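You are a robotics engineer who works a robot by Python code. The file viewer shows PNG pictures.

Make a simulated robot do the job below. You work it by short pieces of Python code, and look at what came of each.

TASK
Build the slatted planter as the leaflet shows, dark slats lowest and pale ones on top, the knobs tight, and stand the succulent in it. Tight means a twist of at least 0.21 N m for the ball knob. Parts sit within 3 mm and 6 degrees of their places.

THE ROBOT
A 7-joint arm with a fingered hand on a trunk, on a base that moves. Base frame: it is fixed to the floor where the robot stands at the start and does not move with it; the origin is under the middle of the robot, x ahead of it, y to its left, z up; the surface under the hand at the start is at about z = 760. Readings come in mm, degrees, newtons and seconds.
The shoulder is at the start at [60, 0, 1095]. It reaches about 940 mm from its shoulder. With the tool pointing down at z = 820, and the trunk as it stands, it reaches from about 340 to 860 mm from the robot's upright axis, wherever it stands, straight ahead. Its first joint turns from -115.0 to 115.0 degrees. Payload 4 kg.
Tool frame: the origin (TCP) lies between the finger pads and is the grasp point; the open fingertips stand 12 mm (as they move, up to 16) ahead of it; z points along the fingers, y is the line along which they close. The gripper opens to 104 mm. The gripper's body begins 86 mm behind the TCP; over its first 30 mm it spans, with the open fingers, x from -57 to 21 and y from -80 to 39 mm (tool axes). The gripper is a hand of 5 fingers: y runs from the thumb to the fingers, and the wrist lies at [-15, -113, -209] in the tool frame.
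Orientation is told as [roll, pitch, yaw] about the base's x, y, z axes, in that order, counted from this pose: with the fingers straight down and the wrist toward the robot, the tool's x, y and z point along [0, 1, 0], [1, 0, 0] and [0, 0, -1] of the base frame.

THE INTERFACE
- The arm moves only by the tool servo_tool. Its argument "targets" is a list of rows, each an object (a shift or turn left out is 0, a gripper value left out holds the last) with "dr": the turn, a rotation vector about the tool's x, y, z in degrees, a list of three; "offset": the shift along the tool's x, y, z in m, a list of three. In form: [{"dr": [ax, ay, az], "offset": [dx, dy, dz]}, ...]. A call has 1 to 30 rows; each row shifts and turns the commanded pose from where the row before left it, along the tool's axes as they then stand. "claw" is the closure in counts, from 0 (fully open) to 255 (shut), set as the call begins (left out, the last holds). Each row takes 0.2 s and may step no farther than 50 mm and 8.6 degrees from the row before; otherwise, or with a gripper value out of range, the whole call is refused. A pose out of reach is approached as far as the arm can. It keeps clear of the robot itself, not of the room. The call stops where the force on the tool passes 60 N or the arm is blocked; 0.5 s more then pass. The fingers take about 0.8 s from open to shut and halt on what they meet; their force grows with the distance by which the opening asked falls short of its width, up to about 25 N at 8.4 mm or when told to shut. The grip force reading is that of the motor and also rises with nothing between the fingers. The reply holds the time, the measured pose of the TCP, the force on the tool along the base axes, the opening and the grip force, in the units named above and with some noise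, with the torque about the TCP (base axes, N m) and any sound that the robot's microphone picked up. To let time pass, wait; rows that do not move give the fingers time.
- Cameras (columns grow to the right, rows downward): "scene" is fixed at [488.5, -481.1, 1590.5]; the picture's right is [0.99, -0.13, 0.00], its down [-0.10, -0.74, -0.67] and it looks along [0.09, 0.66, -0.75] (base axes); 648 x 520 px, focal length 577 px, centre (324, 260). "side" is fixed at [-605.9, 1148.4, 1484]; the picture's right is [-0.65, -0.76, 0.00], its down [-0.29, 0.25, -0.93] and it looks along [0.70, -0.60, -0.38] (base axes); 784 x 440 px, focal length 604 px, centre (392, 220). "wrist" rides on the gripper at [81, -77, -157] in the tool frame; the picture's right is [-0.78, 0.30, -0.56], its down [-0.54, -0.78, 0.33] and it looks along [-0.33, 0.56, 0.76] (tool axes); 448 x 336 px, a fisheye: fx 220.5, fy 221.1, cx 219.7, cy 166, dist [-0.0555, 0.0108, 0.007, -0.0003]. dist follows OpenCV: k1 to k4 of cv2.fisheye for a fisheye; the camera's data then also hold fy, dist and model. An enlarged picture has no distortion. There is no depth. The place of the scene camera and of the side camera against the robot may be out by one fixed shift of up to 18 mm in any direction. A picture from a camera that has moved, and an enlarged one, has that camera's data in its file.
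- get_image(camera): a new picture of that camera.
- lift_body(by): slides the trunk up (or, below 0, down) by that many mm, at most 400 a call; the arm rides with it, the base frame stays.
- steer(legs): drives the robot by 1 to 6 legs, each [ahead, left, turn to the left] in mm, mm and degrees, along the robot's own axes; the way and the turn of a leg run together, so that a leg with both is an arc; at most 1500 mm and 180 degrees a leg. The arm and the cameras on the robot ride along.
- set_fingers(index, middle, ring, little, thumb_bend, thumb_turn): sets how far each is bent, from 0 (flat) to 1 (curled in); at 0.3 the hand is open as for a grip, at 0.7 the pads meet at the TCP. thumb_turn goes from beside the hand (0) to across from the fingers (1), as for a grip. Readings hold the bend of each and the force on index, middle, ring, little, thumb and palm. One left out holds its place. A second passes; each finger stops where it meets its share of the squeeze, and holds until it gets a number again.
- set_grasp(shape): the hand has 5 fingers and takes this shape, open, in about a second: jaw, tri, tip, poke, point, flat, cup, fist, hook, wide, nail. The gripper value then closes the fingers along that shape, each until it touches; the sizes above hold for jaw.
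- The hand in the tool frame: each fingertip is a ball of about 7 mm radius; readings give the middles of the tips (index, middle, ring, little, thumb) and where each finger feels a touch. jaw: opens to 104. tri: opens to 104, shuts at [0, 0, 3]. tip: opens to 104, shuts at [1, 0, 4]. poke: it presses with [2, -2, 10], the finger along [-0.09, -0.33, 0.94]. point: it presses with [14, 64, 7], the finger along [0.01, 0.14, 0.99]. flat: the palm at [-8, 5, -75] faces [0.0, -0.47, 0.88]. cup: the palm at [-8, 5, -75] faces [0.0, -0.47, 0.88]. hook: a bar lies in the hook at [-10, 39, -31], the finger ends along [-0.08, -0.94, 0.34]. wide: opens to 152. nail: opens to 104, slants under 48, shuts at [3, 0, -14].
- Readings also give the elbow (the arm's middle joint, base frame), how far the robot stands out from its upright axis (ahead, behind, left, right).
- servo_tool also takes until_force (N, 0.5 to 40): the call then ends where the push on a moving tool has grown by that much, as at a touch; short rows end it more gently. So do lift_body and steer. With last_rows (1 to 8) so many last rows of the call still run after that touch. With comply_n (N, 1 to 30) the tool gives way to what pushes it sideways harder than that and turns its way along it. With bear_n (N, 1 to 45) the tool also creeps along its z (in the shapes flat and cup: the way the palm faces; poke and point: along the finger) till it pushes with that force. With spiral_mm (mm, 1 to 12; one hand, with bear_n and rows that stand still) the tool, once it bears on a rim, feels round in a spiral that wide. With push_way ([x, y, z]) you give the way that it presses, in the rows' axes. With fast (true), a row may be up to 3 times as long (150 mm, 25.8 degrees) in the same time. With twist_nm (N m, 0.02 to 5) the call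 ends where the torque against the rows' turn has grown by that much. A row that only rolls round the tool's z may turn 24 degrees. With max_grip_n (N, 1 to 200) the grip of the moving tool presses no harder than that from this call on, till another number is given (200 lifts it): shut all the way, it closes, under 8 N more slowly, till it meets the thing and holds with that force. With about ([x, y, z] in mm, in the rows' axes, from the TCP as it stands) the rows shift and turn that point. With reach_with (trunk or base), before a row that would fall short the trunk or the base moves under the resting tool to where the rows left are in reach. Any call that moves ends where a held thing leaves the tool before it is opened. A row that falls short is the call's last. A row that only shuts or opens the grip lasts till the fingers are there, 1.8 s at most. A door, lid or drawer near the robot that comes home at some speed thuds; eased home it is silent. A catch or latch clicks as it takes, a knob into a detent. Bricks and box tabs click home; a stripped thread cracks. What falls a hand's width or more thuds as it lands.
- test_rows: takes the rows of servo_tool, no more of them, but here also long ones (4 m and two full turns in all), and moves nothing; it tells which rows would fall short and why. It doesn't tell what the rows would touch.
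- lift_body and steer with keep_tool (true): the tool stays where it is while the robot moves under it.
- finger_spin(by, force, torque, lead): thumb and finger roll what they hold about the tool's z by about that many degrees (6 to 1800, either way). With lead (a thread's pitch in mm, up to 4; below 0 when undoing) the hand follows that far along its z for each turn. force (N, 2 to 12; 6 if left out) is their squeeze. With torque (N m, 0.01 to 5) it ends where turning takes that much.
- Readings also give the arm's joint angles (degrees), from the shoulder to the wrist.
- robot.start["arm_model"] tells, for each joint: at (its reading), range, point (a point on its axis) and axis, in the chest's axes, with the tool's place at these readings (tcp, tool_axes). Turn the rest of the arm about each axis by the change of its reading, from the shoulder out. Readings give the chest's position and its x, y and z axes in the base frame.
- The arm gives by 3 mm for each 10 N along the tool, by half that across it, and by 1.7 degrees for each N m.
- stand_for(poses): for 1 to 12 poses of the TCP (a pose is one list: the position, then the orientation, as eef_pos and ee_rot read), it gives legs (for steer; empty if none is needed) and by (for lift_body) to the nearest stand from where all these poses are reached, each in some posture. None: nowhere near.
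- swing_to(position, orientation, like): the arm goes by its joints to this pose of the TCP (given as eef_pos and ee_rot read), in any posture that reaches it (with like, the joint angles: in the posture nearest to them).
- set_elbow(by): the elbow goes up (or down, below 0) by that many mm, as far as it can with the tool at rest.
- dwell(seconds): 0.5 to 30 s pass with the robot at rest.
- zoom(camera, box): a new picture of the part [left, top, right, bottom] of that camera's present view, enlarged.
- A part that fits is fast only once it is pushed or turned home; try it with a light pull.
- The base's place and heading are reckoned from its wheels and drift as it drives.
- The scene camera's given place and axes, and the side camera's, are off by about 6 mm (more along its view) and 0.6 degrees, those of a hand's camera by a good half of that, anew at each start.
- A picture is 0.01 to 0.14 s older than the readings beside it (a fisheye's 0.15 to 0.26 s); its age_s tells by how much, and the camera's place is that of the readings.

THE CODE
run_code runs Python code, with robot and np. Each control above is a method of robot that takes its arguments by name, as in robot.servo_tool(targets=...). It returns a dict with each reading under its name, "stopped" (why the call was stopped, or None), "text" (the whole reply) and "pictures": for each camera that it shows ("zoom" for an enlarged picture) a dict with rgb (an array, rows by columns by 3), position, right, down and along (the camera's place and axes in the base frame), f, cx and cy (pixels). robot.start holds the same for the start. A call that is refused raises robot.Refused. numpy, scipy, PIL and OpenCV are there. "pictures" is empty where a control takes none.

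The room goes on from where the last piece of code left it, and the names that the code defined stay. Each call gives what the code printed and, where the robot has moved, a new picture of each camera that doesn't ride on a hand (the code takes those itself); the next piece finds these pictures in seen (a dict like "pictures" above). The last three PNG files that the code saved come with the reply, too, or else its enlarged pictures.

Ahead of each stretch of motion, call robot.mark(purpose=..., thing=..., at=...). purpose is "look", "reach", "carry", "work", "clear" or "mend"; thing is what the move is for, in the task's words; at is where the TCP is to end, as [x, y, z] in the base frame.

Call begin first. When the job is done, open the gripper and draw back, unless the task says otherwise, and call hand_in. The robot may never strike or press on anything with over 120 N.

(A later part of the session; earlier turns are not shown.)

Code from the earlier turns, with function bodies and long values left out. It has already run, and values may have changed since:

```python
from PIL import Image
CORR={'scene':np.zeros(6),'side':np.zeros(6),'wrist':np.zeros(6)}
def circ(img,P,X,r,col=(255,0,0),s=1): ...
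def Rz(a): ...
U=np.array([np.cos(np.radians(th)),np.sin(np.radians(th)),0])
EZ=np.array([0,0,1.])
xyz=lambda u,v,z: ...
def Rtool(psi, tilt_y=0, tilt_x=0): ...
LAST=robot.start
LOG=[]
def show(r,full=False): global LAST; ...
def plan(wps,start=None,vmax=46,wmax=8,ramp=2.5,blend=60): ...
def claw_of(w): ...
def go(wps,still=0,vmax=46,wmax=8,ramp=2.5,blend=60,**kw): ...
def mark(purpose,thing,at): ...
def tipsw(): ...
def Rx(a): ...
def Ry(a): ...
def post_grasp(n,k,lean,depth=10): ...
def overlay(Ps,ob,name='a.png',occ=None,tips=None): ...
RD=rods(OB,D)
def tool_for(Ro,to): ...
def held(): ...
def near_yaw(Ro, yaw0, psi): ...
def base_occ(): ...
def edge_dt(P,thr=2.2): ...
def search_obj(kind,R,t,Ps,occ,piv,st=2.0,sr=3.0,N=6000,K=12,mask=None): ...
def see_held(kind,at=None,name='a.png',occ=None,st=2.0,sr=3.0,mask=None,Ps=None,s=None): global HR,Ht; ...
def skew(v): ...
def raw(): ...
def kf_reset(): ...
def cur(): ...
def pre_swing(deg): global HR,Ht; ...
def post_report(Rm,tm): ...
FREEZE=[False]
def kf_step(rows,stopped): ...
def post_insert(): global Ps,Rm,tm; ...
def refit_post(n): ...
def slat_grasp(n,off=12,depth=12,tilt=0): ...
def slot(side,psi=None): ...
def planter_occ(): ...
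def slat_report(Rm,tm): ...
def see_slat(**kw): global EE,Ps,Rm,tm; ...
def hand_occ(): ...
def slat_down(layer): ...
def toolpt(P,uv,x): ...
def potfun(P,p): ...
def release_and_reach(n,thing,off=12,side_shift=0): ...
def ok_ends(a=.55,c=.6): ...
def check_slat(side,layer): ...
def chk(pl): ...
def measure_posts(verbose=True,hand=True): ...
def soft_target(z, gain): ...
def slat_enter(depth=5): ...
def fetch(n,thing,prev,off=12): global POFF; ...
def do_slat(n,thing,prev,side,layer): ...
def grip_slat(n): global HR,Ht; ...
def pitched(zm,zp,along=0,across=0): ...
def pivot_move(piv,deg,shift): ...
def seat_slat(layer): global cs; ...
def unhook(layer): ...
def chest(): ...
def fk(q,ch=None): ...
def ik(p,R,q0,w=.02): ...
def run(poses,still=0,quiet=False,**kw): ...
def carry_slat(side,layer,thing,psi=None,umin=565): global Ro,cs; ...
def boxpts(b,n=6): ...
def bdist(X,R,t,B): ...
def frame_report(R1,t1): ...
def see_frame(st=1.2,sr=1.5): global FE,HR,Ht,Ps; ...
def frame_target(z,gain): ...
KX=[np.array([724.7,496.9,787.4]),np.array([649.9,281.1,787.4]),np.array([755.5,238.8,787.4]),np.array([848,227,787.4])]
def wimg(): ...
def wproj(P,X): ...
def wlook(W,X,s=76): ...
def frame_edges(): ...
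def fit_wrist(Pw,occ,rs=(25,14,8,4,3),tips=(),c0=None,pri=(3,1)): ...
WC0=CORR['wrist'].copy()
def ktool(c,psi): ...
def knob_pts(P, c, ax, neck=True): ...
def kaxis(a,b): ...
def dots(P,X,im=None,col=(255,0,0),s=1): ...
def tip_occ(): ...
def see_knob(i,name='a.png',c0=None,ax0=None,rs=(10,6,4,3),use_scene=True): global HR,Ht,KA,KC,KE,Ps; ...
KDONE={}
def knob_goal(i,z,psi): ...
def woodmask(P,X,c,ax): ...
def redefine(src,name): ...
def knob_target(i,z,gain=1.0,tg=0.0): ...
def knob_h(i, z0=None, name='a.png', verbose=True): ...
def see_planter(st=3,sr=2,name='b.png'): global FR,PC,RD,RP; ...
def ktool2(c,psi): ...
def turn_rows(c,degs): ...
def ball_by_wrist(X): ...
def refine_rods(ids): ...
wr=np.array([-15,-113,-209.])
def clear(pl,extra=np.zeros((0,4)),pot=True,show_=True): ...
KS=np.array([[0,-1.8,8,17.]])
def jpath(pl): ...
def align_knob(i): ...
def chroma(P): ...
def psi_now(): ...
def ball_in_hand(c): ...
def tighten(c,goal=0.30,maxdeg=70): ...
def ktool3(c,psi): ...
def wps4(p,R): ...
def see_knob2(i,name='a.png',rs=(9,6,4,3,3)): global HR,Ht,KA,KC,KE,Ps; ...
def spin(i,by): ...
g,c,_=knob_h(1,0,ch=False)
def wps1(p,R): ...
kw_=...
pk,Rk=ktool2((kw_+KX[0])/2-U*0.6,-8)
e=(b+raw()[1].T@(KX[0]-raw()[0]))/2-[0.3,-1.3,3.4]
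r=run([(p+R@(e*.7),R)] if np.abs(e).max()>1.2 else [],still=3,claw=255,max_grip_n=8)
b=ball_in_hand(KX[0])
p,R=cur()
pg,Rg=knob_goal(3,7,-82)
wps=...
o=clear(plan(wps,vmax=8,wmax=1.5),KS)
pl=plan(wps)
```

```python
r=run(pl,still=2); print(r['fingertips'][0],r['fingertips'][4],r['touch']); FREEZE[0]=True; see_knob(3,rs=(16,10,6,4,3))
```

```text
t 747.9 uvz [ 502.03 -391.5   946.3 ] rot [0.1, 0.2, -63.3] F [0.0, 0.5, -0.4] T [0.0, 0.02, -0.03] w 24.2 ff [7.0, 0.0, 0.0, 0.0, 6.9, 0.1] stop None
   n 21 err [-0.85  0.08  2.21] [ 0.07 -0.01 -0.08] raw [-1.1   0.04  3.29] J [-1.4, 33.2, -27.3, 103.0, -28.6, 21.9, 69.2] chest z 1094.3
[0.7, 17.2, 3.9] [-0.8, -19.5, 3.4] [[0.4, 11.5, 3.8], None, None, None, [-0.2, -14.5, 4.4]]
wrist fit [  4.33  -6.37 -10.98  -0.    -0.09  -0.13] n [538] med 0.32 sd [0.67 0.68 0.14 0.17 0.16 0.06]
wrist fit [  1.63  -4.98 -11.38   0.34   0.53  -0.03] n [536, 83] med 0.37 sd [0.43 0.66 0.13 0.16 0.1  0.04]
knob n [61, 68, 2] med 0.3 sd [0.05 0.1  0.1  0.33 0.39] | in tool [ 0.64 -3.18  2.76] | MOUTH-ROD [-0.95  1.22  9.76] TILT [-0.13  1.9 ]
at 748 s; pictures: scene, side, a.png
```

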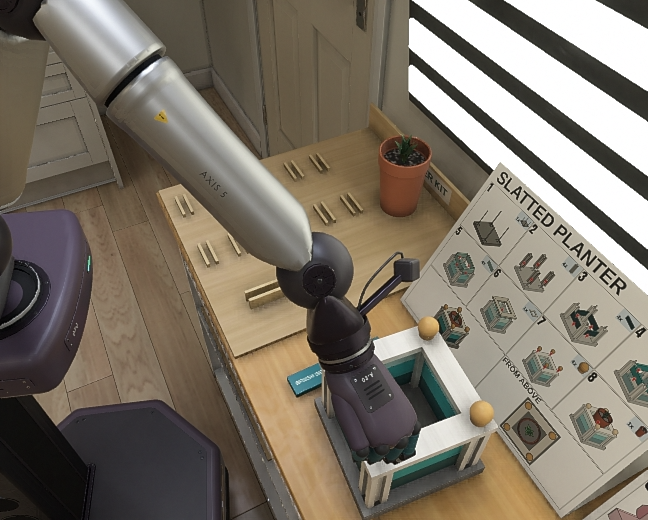

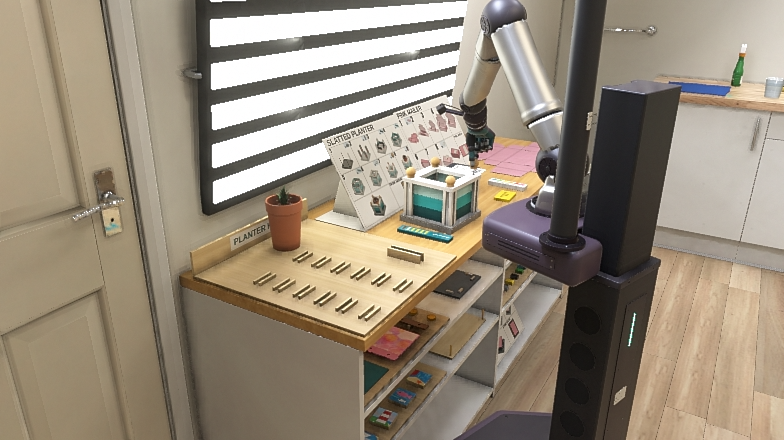

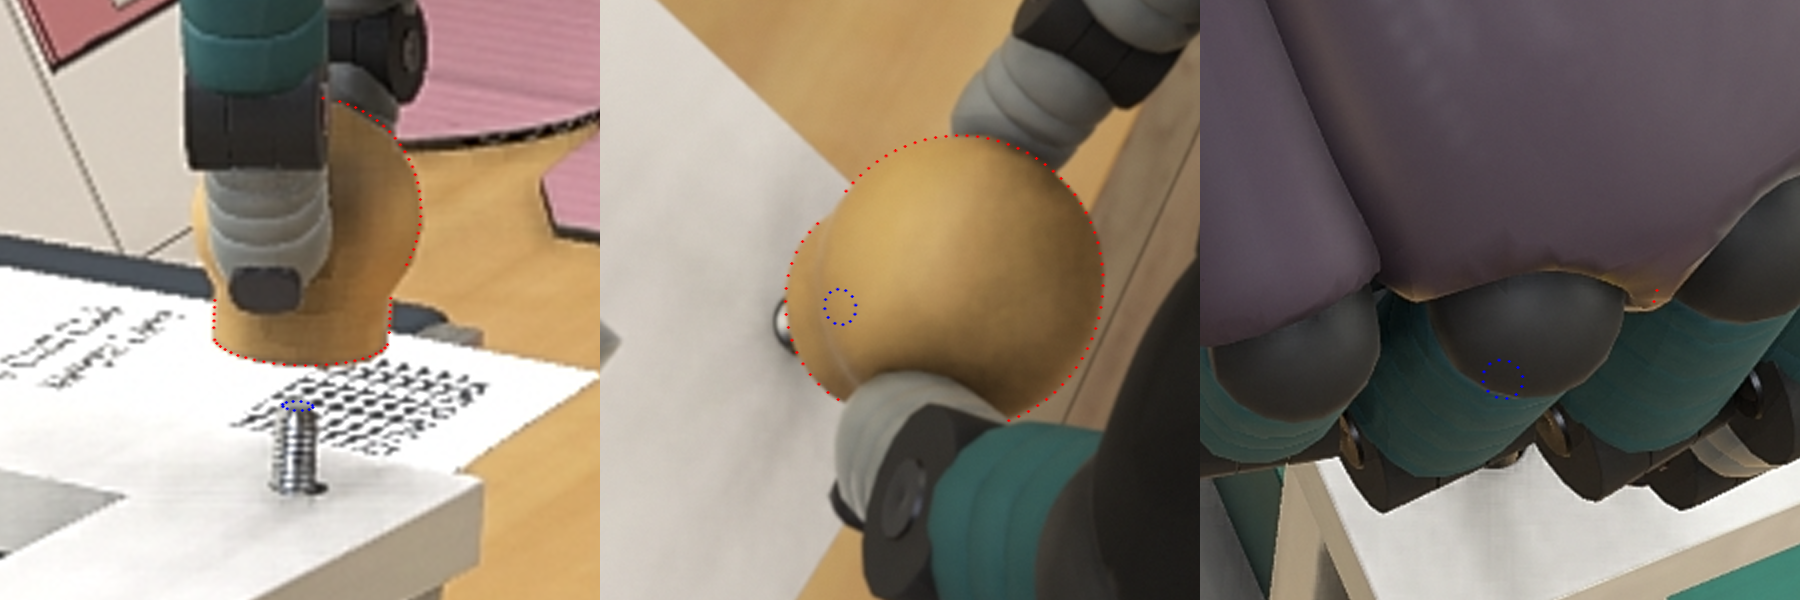

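```python
go([knob_target(3,2.6,.7,.4)],still=2,vmax=4,wmax=1,quiet=True); see_knob(3,rs=(10,6,4,3,3))
```

```text
t 749.5 uvz [ 503.11 -392.08  935.5 ] rot [0.3, 0.7, -63.3] F [0.0, 0.1, 0.5] T [-0.02, 0.0, -0.03] w 20.4 ff [5.7, 0.1, 0.0, 0.0, 5.8, 0.0] stop None
wrist fit [  4.86  -6.4  -10.15   0.02  -0.16  -0.12] n [534] med 0.33 sd [0.64 0.59 0.13 0.15 0.16 0.06]
wrist fit [  2.83  -5.41 -10.53   0.26   0.31  -0.05] n [533, 84] med 0.37 sd [0.38 0.61 0.13 0.15 0.1  0.04]
knob n [49, 48, 2] med 0.38 sd [0.06 0.19 0.12 0.44 0.87] | in tool [ 0.15 -3.67  6.35] | MOUTH-ROD [-0.73  0.84 -0.99] TILT [-0.82  0.43]
at 750 s; pictures: scene, side, a.png
```

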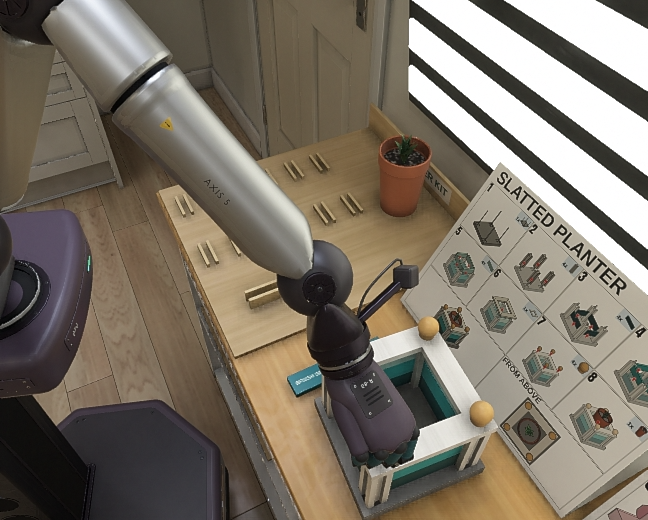

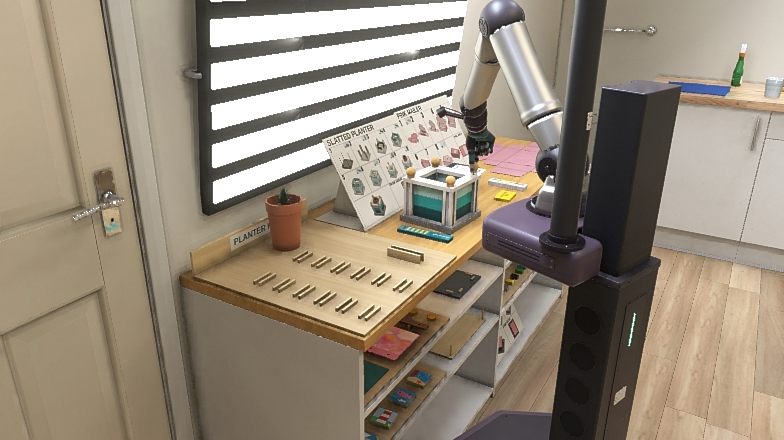

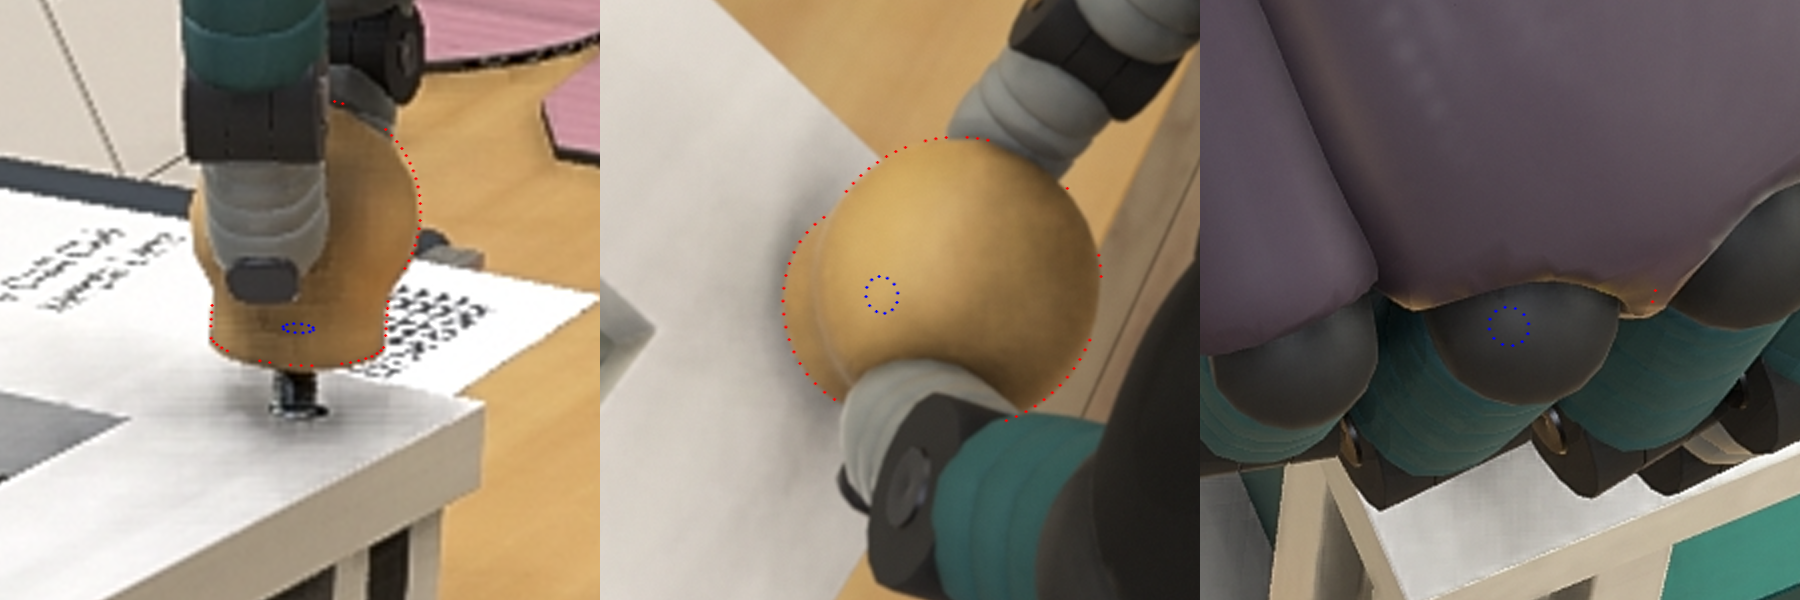

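```python
print(LAST['fingertips'][0],LAST['fingertips'][4],LAST['touch'])
r=run([knob_target(3,z,.5) for z in(-2.2,-3.6,-5,-6.4,-7.8)],until_force=2.5); print(r['fingertips'][0],r['fingertips'][4],r['touch'])
g,c,_=knob_h(3,ch=False); p,R=raw(); print('ball in tool (raw)',R.T@(c-p))
```

```text
[0.0, 15.7, 4.1] [-0.6, -18.4, 1.9] [[-0.1, 13.0, 3.9], None, None, None, [0.0, -14.6, 3.4]]
t 751.2 uvz [ 501.97 -392.01  929.9 ] rot [0.3, 0.7, -63.3] F [0.3, 0.7, 1.5] T [0.0, 0.03, 0.01] w 20.6 ff [6.1, 0.1, 0.0, 0.0, 6.7, 0.0] stop stopped in row 5: the force on the tool changed by as much as was asked; the commanded pose now lies on the row's line, as far along as the tool got
   n 5 err [-0.61  0.47 -1.24] [-0.02 -0.01 -0.04] raw [-1.2   0.99 -1.31] J [-0.9, 35.1, -27.3, 103.2, -28.2, 19.8, 69.6] chest z 1094.3
[0.0, 15.7, 4.1] [0.2, -17.9, 2.2] [[0.3, 13.6, 4.3], None, None, None, [1.2, -13.6, 2.4]]
knob D xy [ 0.18 -0.15] GAP 3.95 tilt [0.07 0.27] n [62, 2] med 0.11
ball in tool (raw) [ 1.17 -1.3   4.34]
at 751 s; pictures: scene, side, a.png
```

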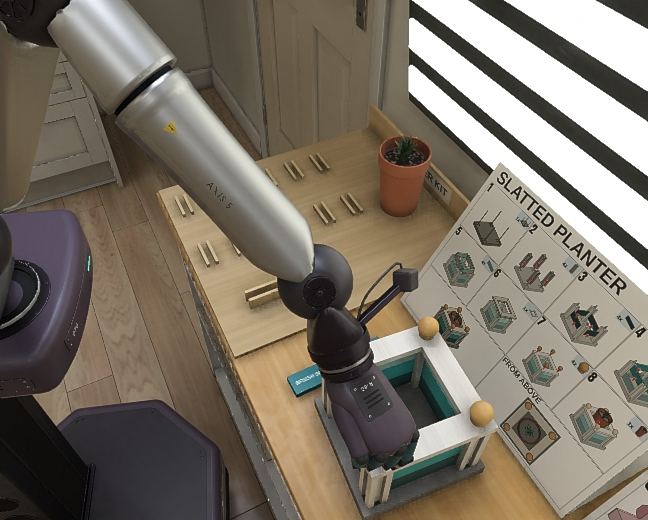

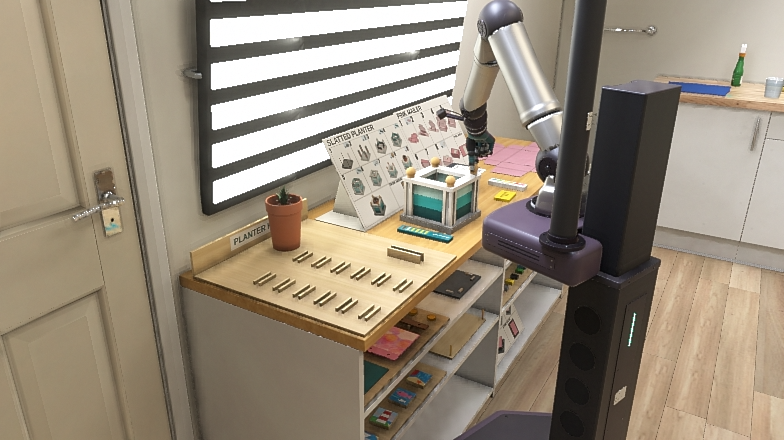

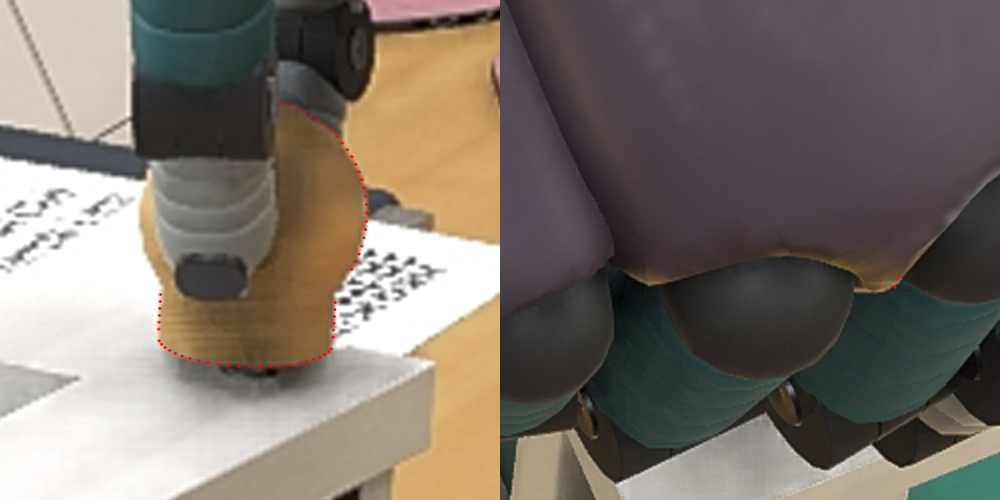

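```python
mark('work','ball knob',raw()[0]-[0,0,4])
g,c=spin(3,1120)
if 0.15<g<1.6: g,c=spin(3,int(g*360+25))
```

```text
t 808.6 uvz [ 501.94 -391.78  927.3 ] rot [0.3, 0.7, -63.3] F [0.6, 0.2, -0.1] T [0.0, -0.02, 0.0] w 27.3 ff [0.1, 0.0, 0.1, 0.0, 0.3, 0.0] stop None
['fingers rolled: 1122.0', 'strokes: 29']
knob D xy [ 0.01 -0.02] GAP 0.49 tilt [0.   0.25] n [70] med 0.13
ball in tool (raw) [ 1.07 -1.25  5.2 ]
t 823.4 uvz [ 501.86 -393.24  927.  ] rot [0.3, 0.7, -63.3] F [0.7, -0.5, 1.1] T [-0.02, 0.07, -0.01] w 28.6 ff [0.1, 0.0, 0.1, 0.1, 0.1, 0.1] stop None
['fingers rolled: 200.0', 'strokes: 6']
knob D xy [ 0.   -0.03] GAP 0.02 tilt [0.11 0.19] n [71] med 0.13
ball in tool (raw) [ 1.33 -2.68  5.39]
at 823 s; pictures: scene, side, a.png
```

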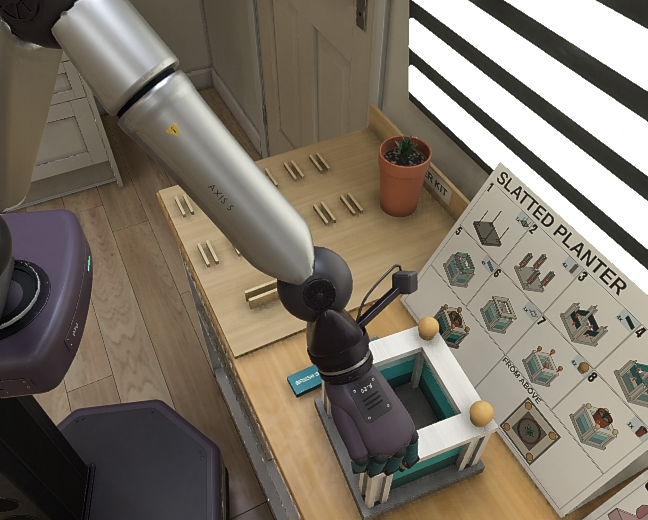

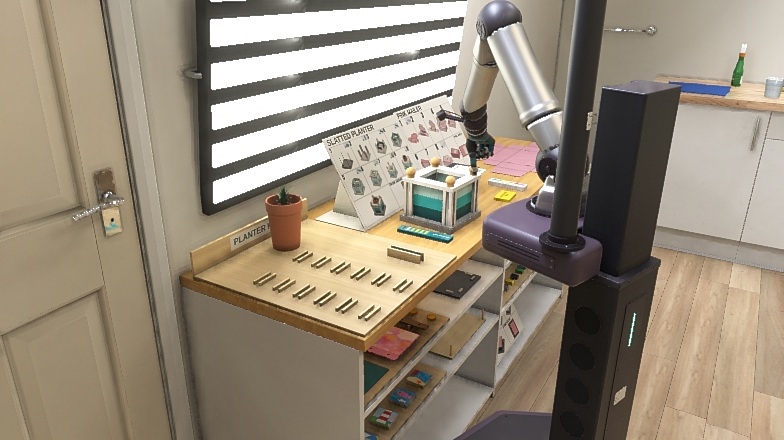

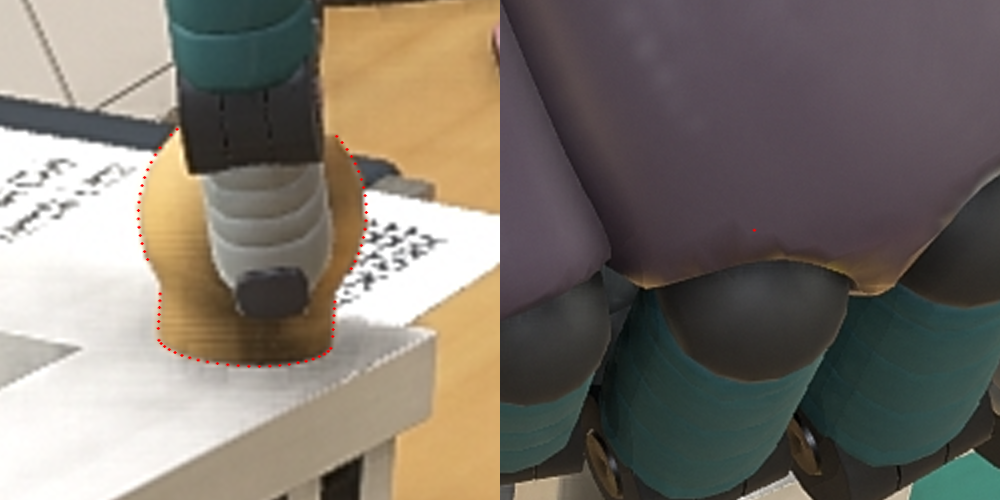

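```python
cD=c.copy(); FREEZE[0]=True
pl=turn_rows(cD,np.arange(8,100,8)); clear(pl); jpath(pl); print(chk(pl))
show(robot.set_grasp(shape='tri')); b=ball_in_hand(cD)
p,R=cur(); r=run([(p+R@[0.6,-0.5,1.6],R)],still=5,claw=255,max_grip_n=20); print(r['touch'][:2],r['touch'][4])
if np.hypot(*r['wrist_force'][:2])<6:
    r=tighten(cD,0.31,80); print(r['touch'][:2],r['touch'][4])
g,c,_=knob_h(3,0,ch=False); print('ball in tool (raw)',raw()[1].T@(c-raw()[0]))
```

```text
{'planter': (10.9, 6, 0), 'rodD': (17.8, 0, 5)}
J min [ -9.  37. -37.  63. -26.  25.  77.] max [ -1.  59. -31. 101.   5.  90. 130.] max step 6.2
True
t 824.2 uvz [ 502.09 -393.21  926.9 ] rot [0.3, 0.7, -63.3] F [0.4, -0.4, -0.3] T [0.02, -0.02, 0.01] w 96.4 ff [0.1, 0.1, 0.0, 0.1, 0.1, 0.0] stop None
ball in hand by wrist [ 2.04 -1.95  4.73] 0.28 raw [ 1.11 -2.68  5.28]
t 826.1 uvz [ 502.06 -392.35  924.2 ] rot [0.3, 0.7, -63.3] F [-0.1, -0.6, -0.1] T [-0.02, -0.01, -0.01] w 70.7 ff [0.0, 0.0, 0.0, 0.1, 0.0, 0.0] stop None
   n 1 err [0. 0. 0.] [0. 0. 0.] raw [-0.41  0.16 -1.21] J [-1.3, 35.9, -27.7, 103.4, -28.2, 19.1, 70.2] chest z 1094.3
Traceback (most recent call last):
  File "code156", line 4, in <module>
    p,R=cur(); r=run([(p+R@[0.6,-0.5,1.6],R)],still=5,claw=255,max_grip_n=20); print(r['touch'][:2],r['touch'][4])
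                                                                                     ~^^^^^^^^^
KeyError: 'touch'
at 826 s; pictures: scene, side, 1263_zoom.png
```

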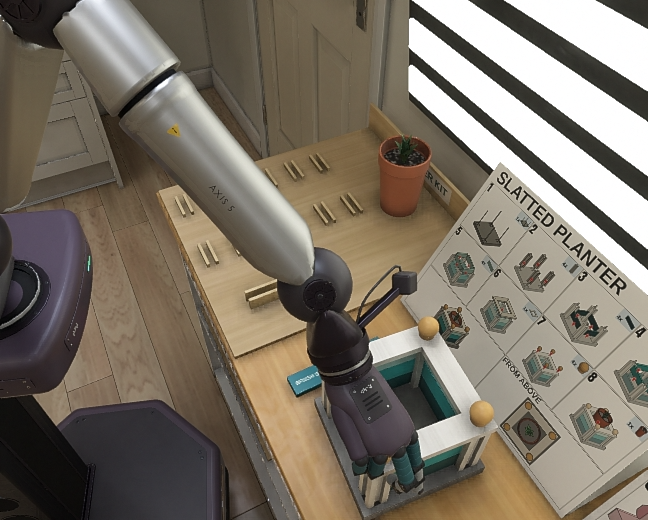

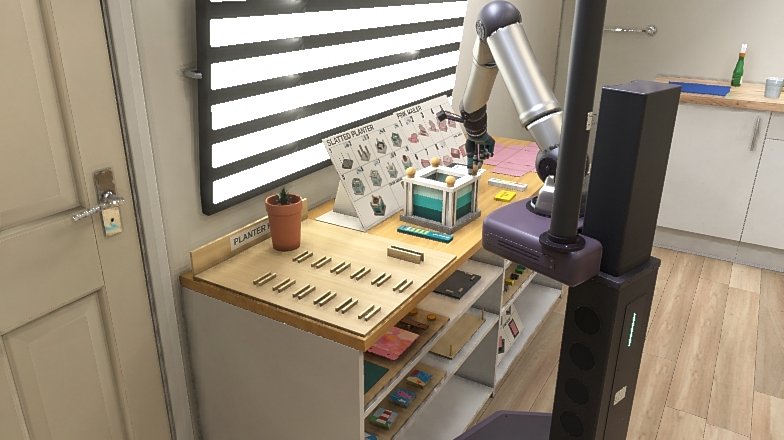

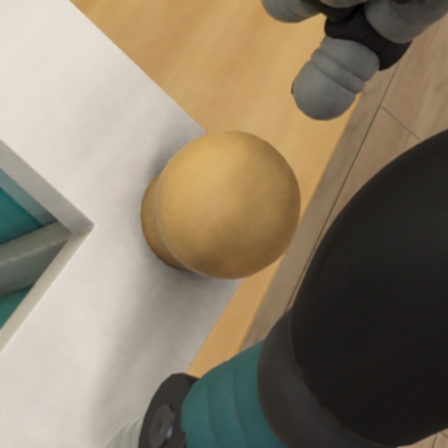

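```python
r=run([],still=5,claw=255,max_grip_n=20); print(r.get('touch'))
if r['finger forces'][4]<10: r=run([],still=6); print(r.get('touch'))
if r['finger forces'][4]>10 and np.hypot(*r['wrist_force'][:2])<6:
    r=tighten(cD,0.31,80); print(r.get('touch'))
g,c,_=knob_h(3,0,ch=False); print('ball in tool (raw)',raw()[1].T@(c-raw()[0]))
```

```text
t 829.7 uvz [ 500.56 -390.57  923.7 ] rot [0.1, 0.7, -63.3] F [-5.3, 3.6, 0.0] T [0.01, 0.0, 0.03] w 40.3 ff [0.0, 9.8, 0.0, 0.0, 14.7, 0.0] stop None
[None, [-5.8, 14.1, 3.3], None, None, [1.1, -11.6, 3.5]]
knob D xy [-0.03 -0.05] GAP -0.1 tilt [ 0.03 -0.36] n [59] med 0.14
ball in tool (raw) [2.25 0.1  2.16]
at 830 s; pictures: scene, side, a.png
```

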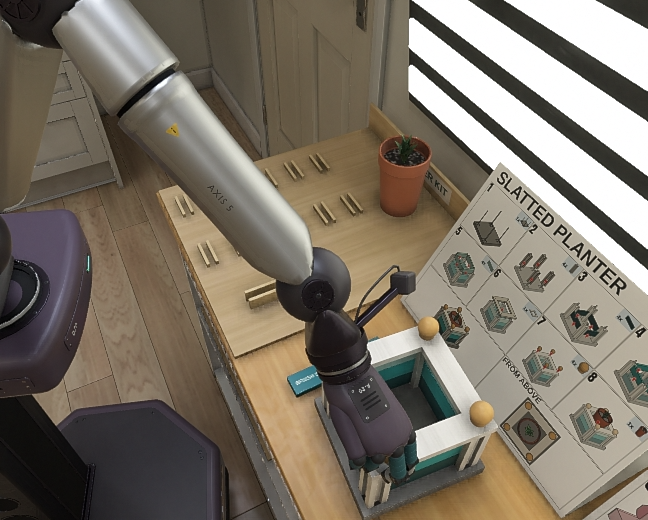

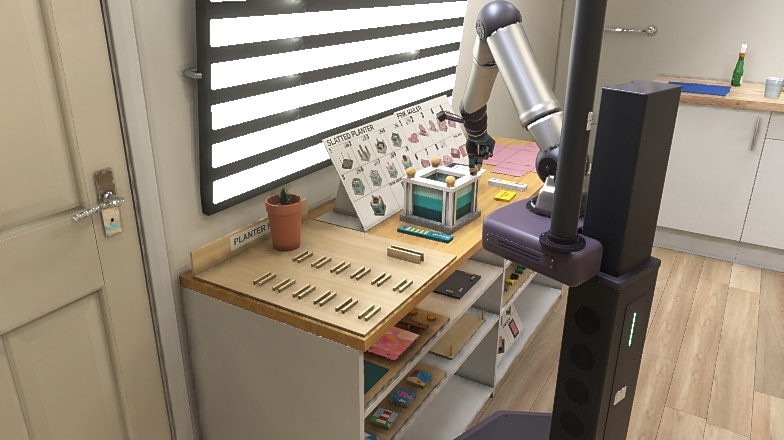

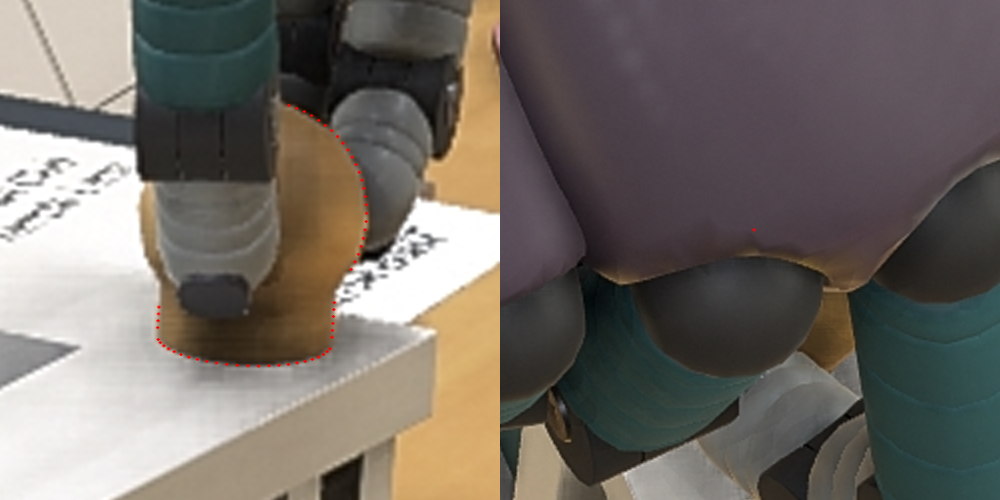

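```python
for l in LOG[-4:]: print(l['time_s'],l['width'],l['bend'],l['fingertips'][0],l['fingertips'][1],l['fingertips'][4],l['finger forces'])
W=wimg(); CORR['wrist']=WC0.copy(); P=wlook(W,cD,130); im=dots(P,knob_pts(P,cD,EZ)[0],s=2); circ(im,P,tipsw()[[0,1,4]],7,col=(255,255,0),s=2); Image.fromarray(im).save('b.png')
```

```text
823.4 28.6 [0.59, 0.96, 0.97, 0.98, 0.61, 1.0] [7.0, 21.0, 4.1] [-8.7, -4.3, -51.2] [-8.7, -21.3, 3.3] [0.1, 0.0, 0.1, 0.1, 0.1, 0.1]
824.2 96.4 [0.32, 0.32, 0.95, 0.96, 0.34, 0.98] [7.9, 55.0, 3.5] [-8.8, 56.0, 3.5] [0.2, -57.7, 2.3] [0.1, 0.1, 0.0, 0.1, 0.1, 0.0]
826.1 70.7 [0.32, 0.49, 0.95, 0.96, 0.44, 0.99] [9.7, 56.6, 3.8] [-8.8, 33.9, 4.2] [0.0, -38.9, 3.2] [0.0, 0.0, 0.0, 0.1, 0.0, 0.0]
829.7 40.3 [0.44, 0.63, 1.0, 1.0, 0.61, 1.0] [7.6, 38.3, 6.4] [-8.8, 16.1, 4.0] [1.0, -16.1, 1.8] [0.0, 9.8, 0.0, 0.0, 14.7, 0.0]
at 830 s; pictures: b.png
```

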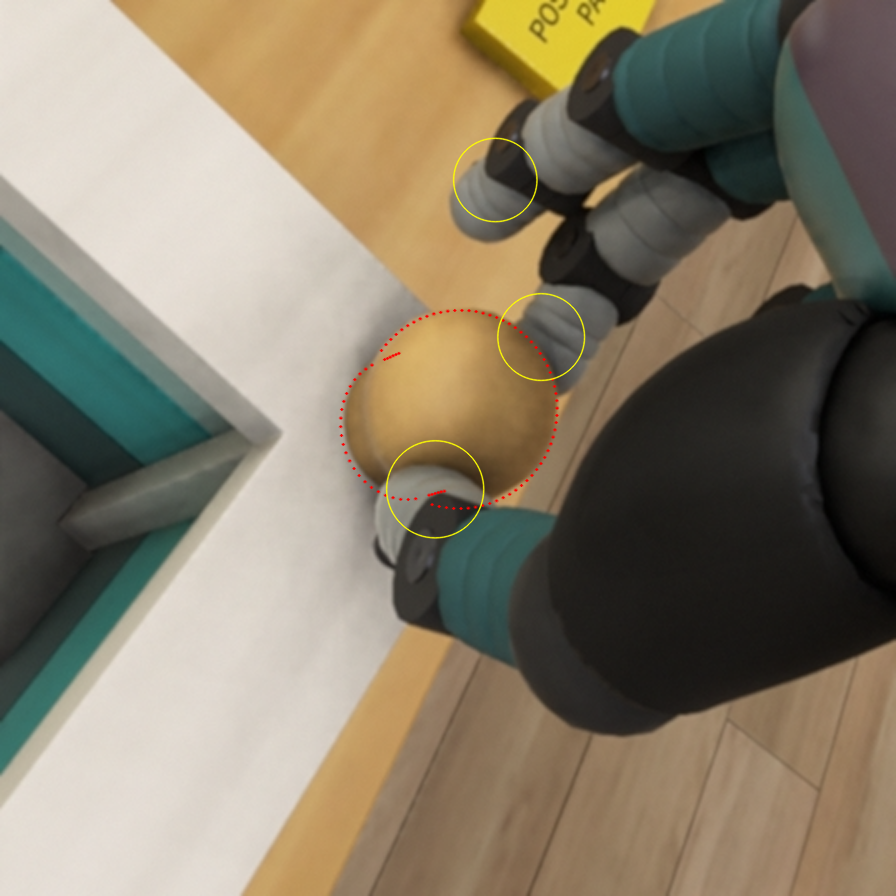

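```python
r=robot.dwell(seconds=2.0); show(r); print(r['bend'],r['fingertips'][0],r.get('touch'))
```

```text
t 831.7 uvz [ 500.49 -390.76  923.8 ] rot [0.2, 0.7, -63.3] F [-5.9, 2.6, 0.9] T [0.02, 0.0, -0.04] w 39.9 ff [0.0, 11.6, 0.0, 0.1, 15.3, 0.0] stop None
[0.44, 0.63, 1.0, 1.0, 0.61, 1.0] [7.6, 38.3, 6.4] [None, [-6.0, 13.9, 3.9], None, None, [1.2, -12.2, 2.5]]
at 832 s; pictures: scene, side
```

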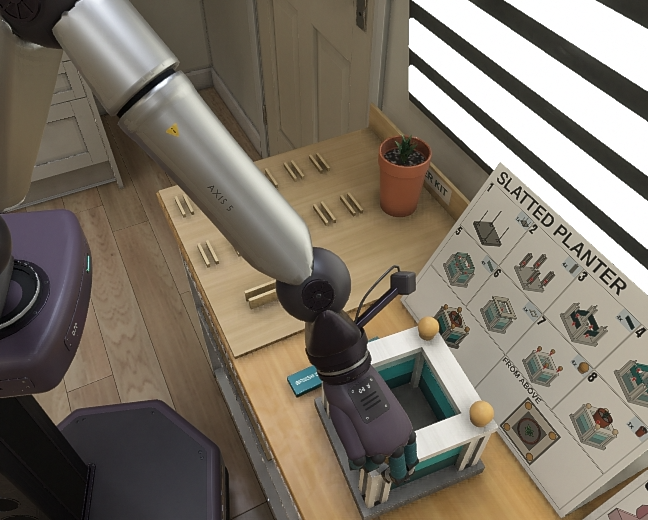

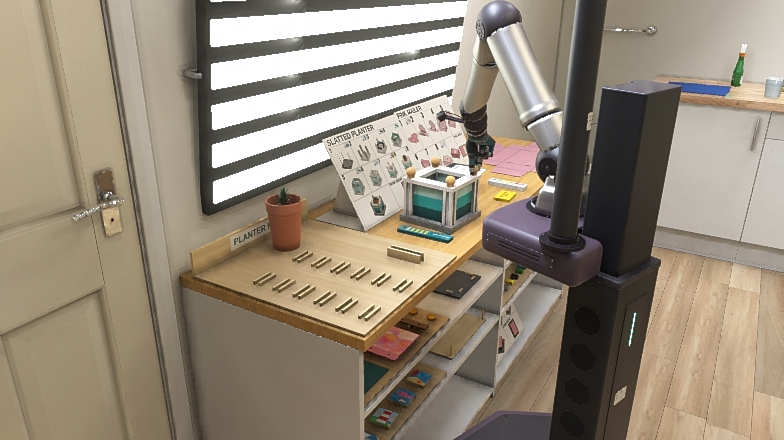

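```python
mark('mend','ball knob',cur()[0])
r=run([],still=2,claw=claw_of(42)); print(r['bend'],r['fingertips'][0],r['fingertips'][1],r['fingertips'][4]); b=ball_in_hand(cD)
```

```text
t 833.5 uvz [ 499.19 -391.16  924.6 ] rot [0.0, 0.8, -63.5] F [-0.3, -0.4, -0.7] T [-0.01, -0.02, 0.01] w 27.4 ff [0.0, 0.8, 0.0, 0.0, 1.1, 0.1] stop None
[0.55, 0.61, 1.0, 1.0, 0.61, 1.0] [8.0, 26.2, 3.9] [-8.9, 19.2, 3.9] [1.8, -17.7, 3.4]
ball in hand by wrist [4.93 0.17 1.78] 0.41 raw [ 3.72 -0.3   2.95]
at 834 s; pictures: scene, side, 1276_zoom.png
```

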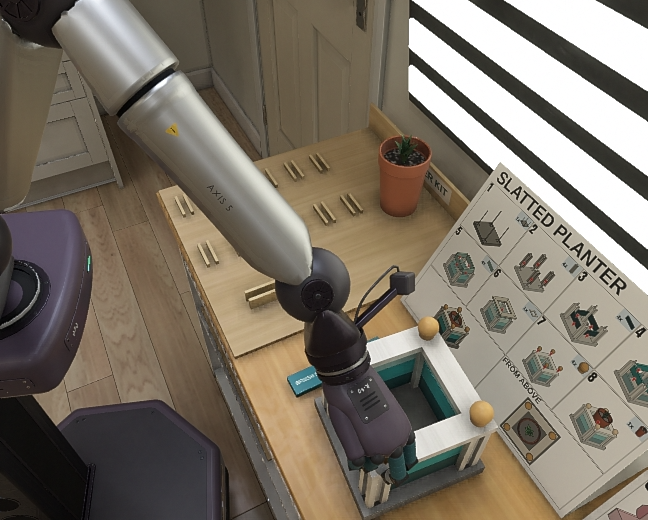

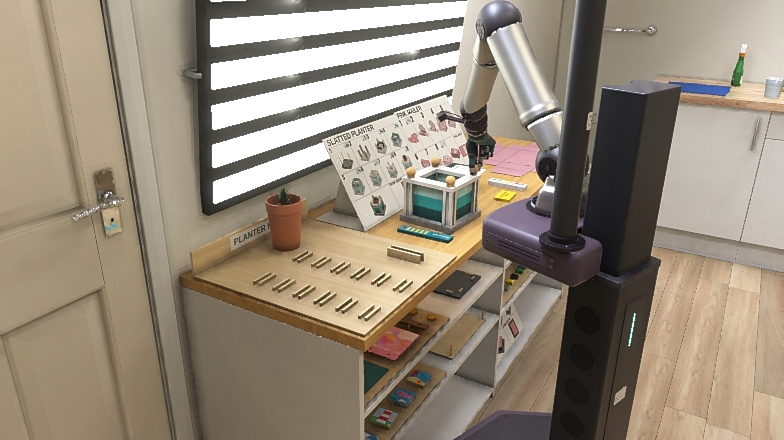

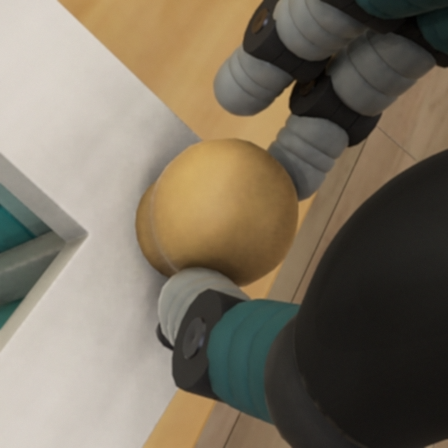

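```python
kf_reset(); p,R=cur()
r=go([(p+R@[3.0,.6,-.6],R)],vmax=3,still=2,claw=claw_of(52)); print(r['bend'],r['fingertips'][0],r['fingertips'][1],r['fingertips'][4]); b=ball_in_hand(cD)
if abs(b[0])<2.5:
    mark('work','ball knob',cur()[0]); r=run([],still=5,claw=255,max_grip_n=20); print(r.get('touch'))
```

```text
t 838.2 uvz [ 507.07 -390.68  926.  ] rot [0.0, 0.8, -63.5] F [0.5, 0.3, -1.0] T [-0.01, -0.02, 0.01] w 50.3 ff [0.1, 0.0, 0.1, 0.0, 0.0, 0.0] stop None
   n 4 err [0. 0. 0.] [-0.  0.  0.] raw [4.34 2.21 0.81] J [-1.2, 36.1, -27.3, 102.6, -27.9, 20.0, 69.8] chest z 1094.8
[0.51, 0.5, 0.95, 0.96, 0.5, 1.0] [8.2, 31.6, 3.5] [-9.2, 33.4, 4.1] [0.1, -33.0, 2.5]
ball in hand by wrist [-0.77 -2.22  3.72] 0.4 raw [-4.15 -0.85  4.36]
t 840.8 uvz [ 506.21 -391.02  926.6 ] rot [0.1, 0.6, -63.2] F [1.7, 0.4, 0.1] T [-0.04, -0.04, 0.08] w 18.3 ff [8.9, 11.1, 0.0, 0.0, 17.1, 0.1] stop None
[[6.2, 9.9, 4.7], [-7.9, 13.2, 4.9], None, None, [-0.4, -13.8, 2.9]]
at 841 s; pictures: scene, side, 1280_zoom.png
```

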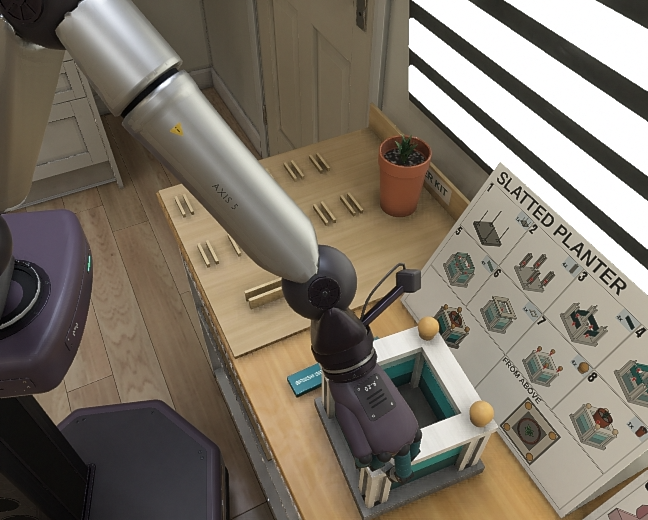

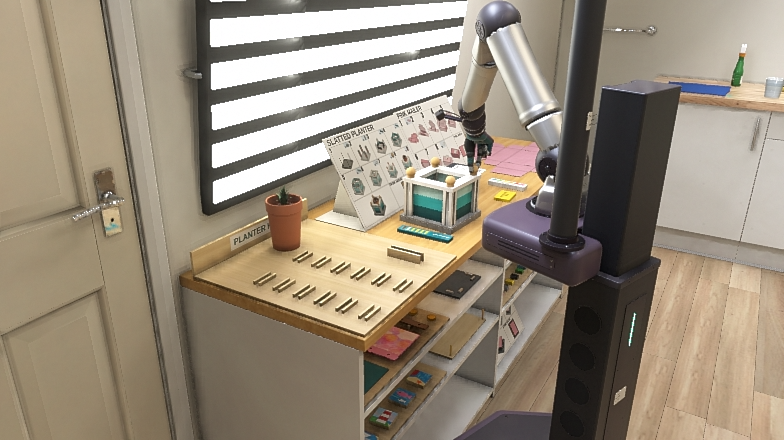

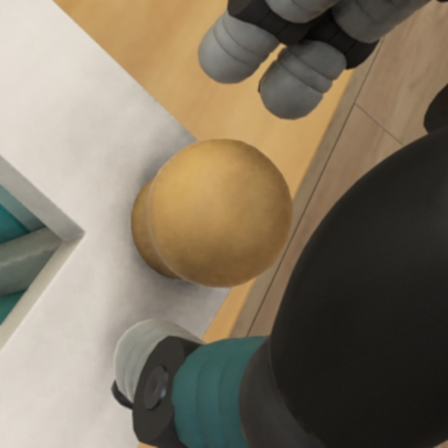

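```python
kf_reset(); p,R=cur(); cc=p+R@[-0.7,-1.5,4.]
r=tighten(cc,0.31,80); print(r.get('touch'))
g,c,_=knob_h(3,0,ch=False); print('ball in tool (raw)',raw()[1].T@(c-raw()[0]))
```

```text
t 842.5 uvz [ 506.39 -392.67  926.5 ] rot [0.2, 0.5, -83.0] F [2.9, -1.1, 2.4] T [-0.05, -0.04, 0.11] w 18.3 ff [10.6, 12.0, 0.0, 0.1, 17.1, 0.1] stop None
t 843.6 uvz [ 506.61 -392.96  926.7 ] rot [0.6, 0.6, -92.8] F [6.0, -2.2, 0.9] T [-0.1, -0.04, 0.17] w 18.3 ff [12.4, 11.6, 0.1, 0.1, 15.6, 0.0] stop None
t 844.8 uvz [ 507.68 -394.17  927.2 ] rot [0.5, 0.9, -102.9] F [7.1, -3.6, 4.1] T [-0.03, -0.02, 0.12] w 17.3 ff [13.4, 15.1, 0.0, 0.0, 15.1, 0.0] stop None
turned 39.7 twist 0.12
[[5.1, 7.7, 4.2], [-6.5, 14.7, 5.1], None, None, [0.2, -11.5, 3.5]]
knob D xy [-0.1 -0. ] GAP -0.16 tilt [ 0.48 -0.38] n [81, 4] med 0.19
ball in tool (raw) [-6.29 -0.62  5.68]
at 845 s; pictures: scene, side, a.png
```

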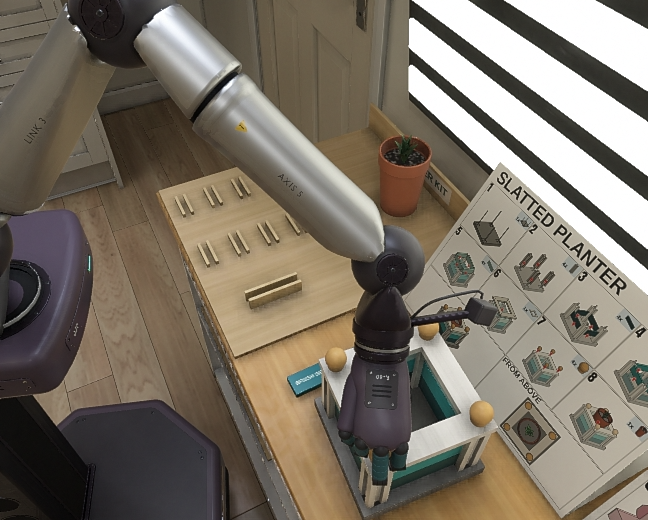

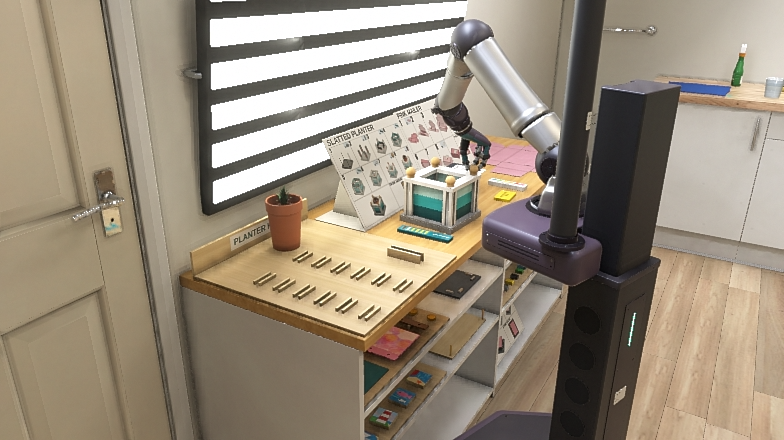

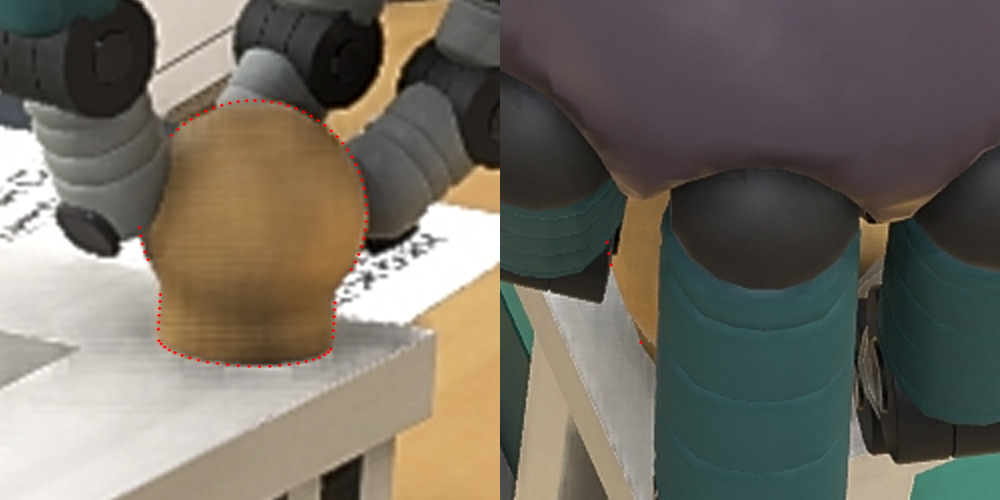

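```python
mark('mend','ball knob',ktool3(c,-98)[0])
run([],still=2,claw=claw_of(54)); FREEZE[0]=False; kf_reset()
KON=[0,1,2,3]; see_planter(1.5,1,None or 'b.png'); g,c,_=knob_h(3,0,ch=False,name=None); cD=c.copy(); b=ball_in_hand(cD)
KG3=np.array([0.8,-1.3,3.2])
go([ktool3(cD,-98)],vmax=3,wmax=5,still=1); b=ball_in_hand(cD)
```

```text
t 847.4 uvz [ 507.96 -394.26  927.5 ] rot [0.5, 0.9, -102.9] F [0.1, 0.0, -0.9] T [-0.01, 0.01, -0.01] w 54.0 ff [0.0, 0.0, 0.1, 0.0, 0.0, 0.0] stop None
fit frame n [27, 40, 82, 31, 240, 240] inl 644 med 0.29 dt [-0.01  0.02  0.01] dR [-0.02  0.    0.01] sd [0.02 0.03 0.03 0.03 0.02 0.03]
frame moved [-0.11 -0.17 -0.11] [ 0.   -0.01  0.1 ] cost 0.12387086874057487
knob D xy [0.01 0.19] GAP -0.09 tilt [ 0.74 -0.18] n [92, 8] med 0.22
ball in hand by wrist [-5.99  0.14  6.31] 0.23 raw [-6.43 -0.52  5.91]
t 849.5 uvz [ 498.98 -389.61  922.8 ] rot [-0.4, 0.2, -79.5] F [0.4, -0.4, -0.7] T [0.04, -0.01, 0.0] w 54.0 ff [0.1, 0.1, 0.1, 0.0, 0.0, 0.0] stop None
   n 8 err [-1.71  0.47 -0.97] [ 0.06  0.22 -0.18] raw [-3.38  0.91 -1.95] J [-8.4, 40.3, -34.1, 99.2, -23.0, 30.4, 82.1] chest z 1094.5
ball in hand by wrist [4.32 0.22 1.92] 0.26 raw [3.96 0.21 1.22]
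at 849 s; pictures: scene, side, b.png
```

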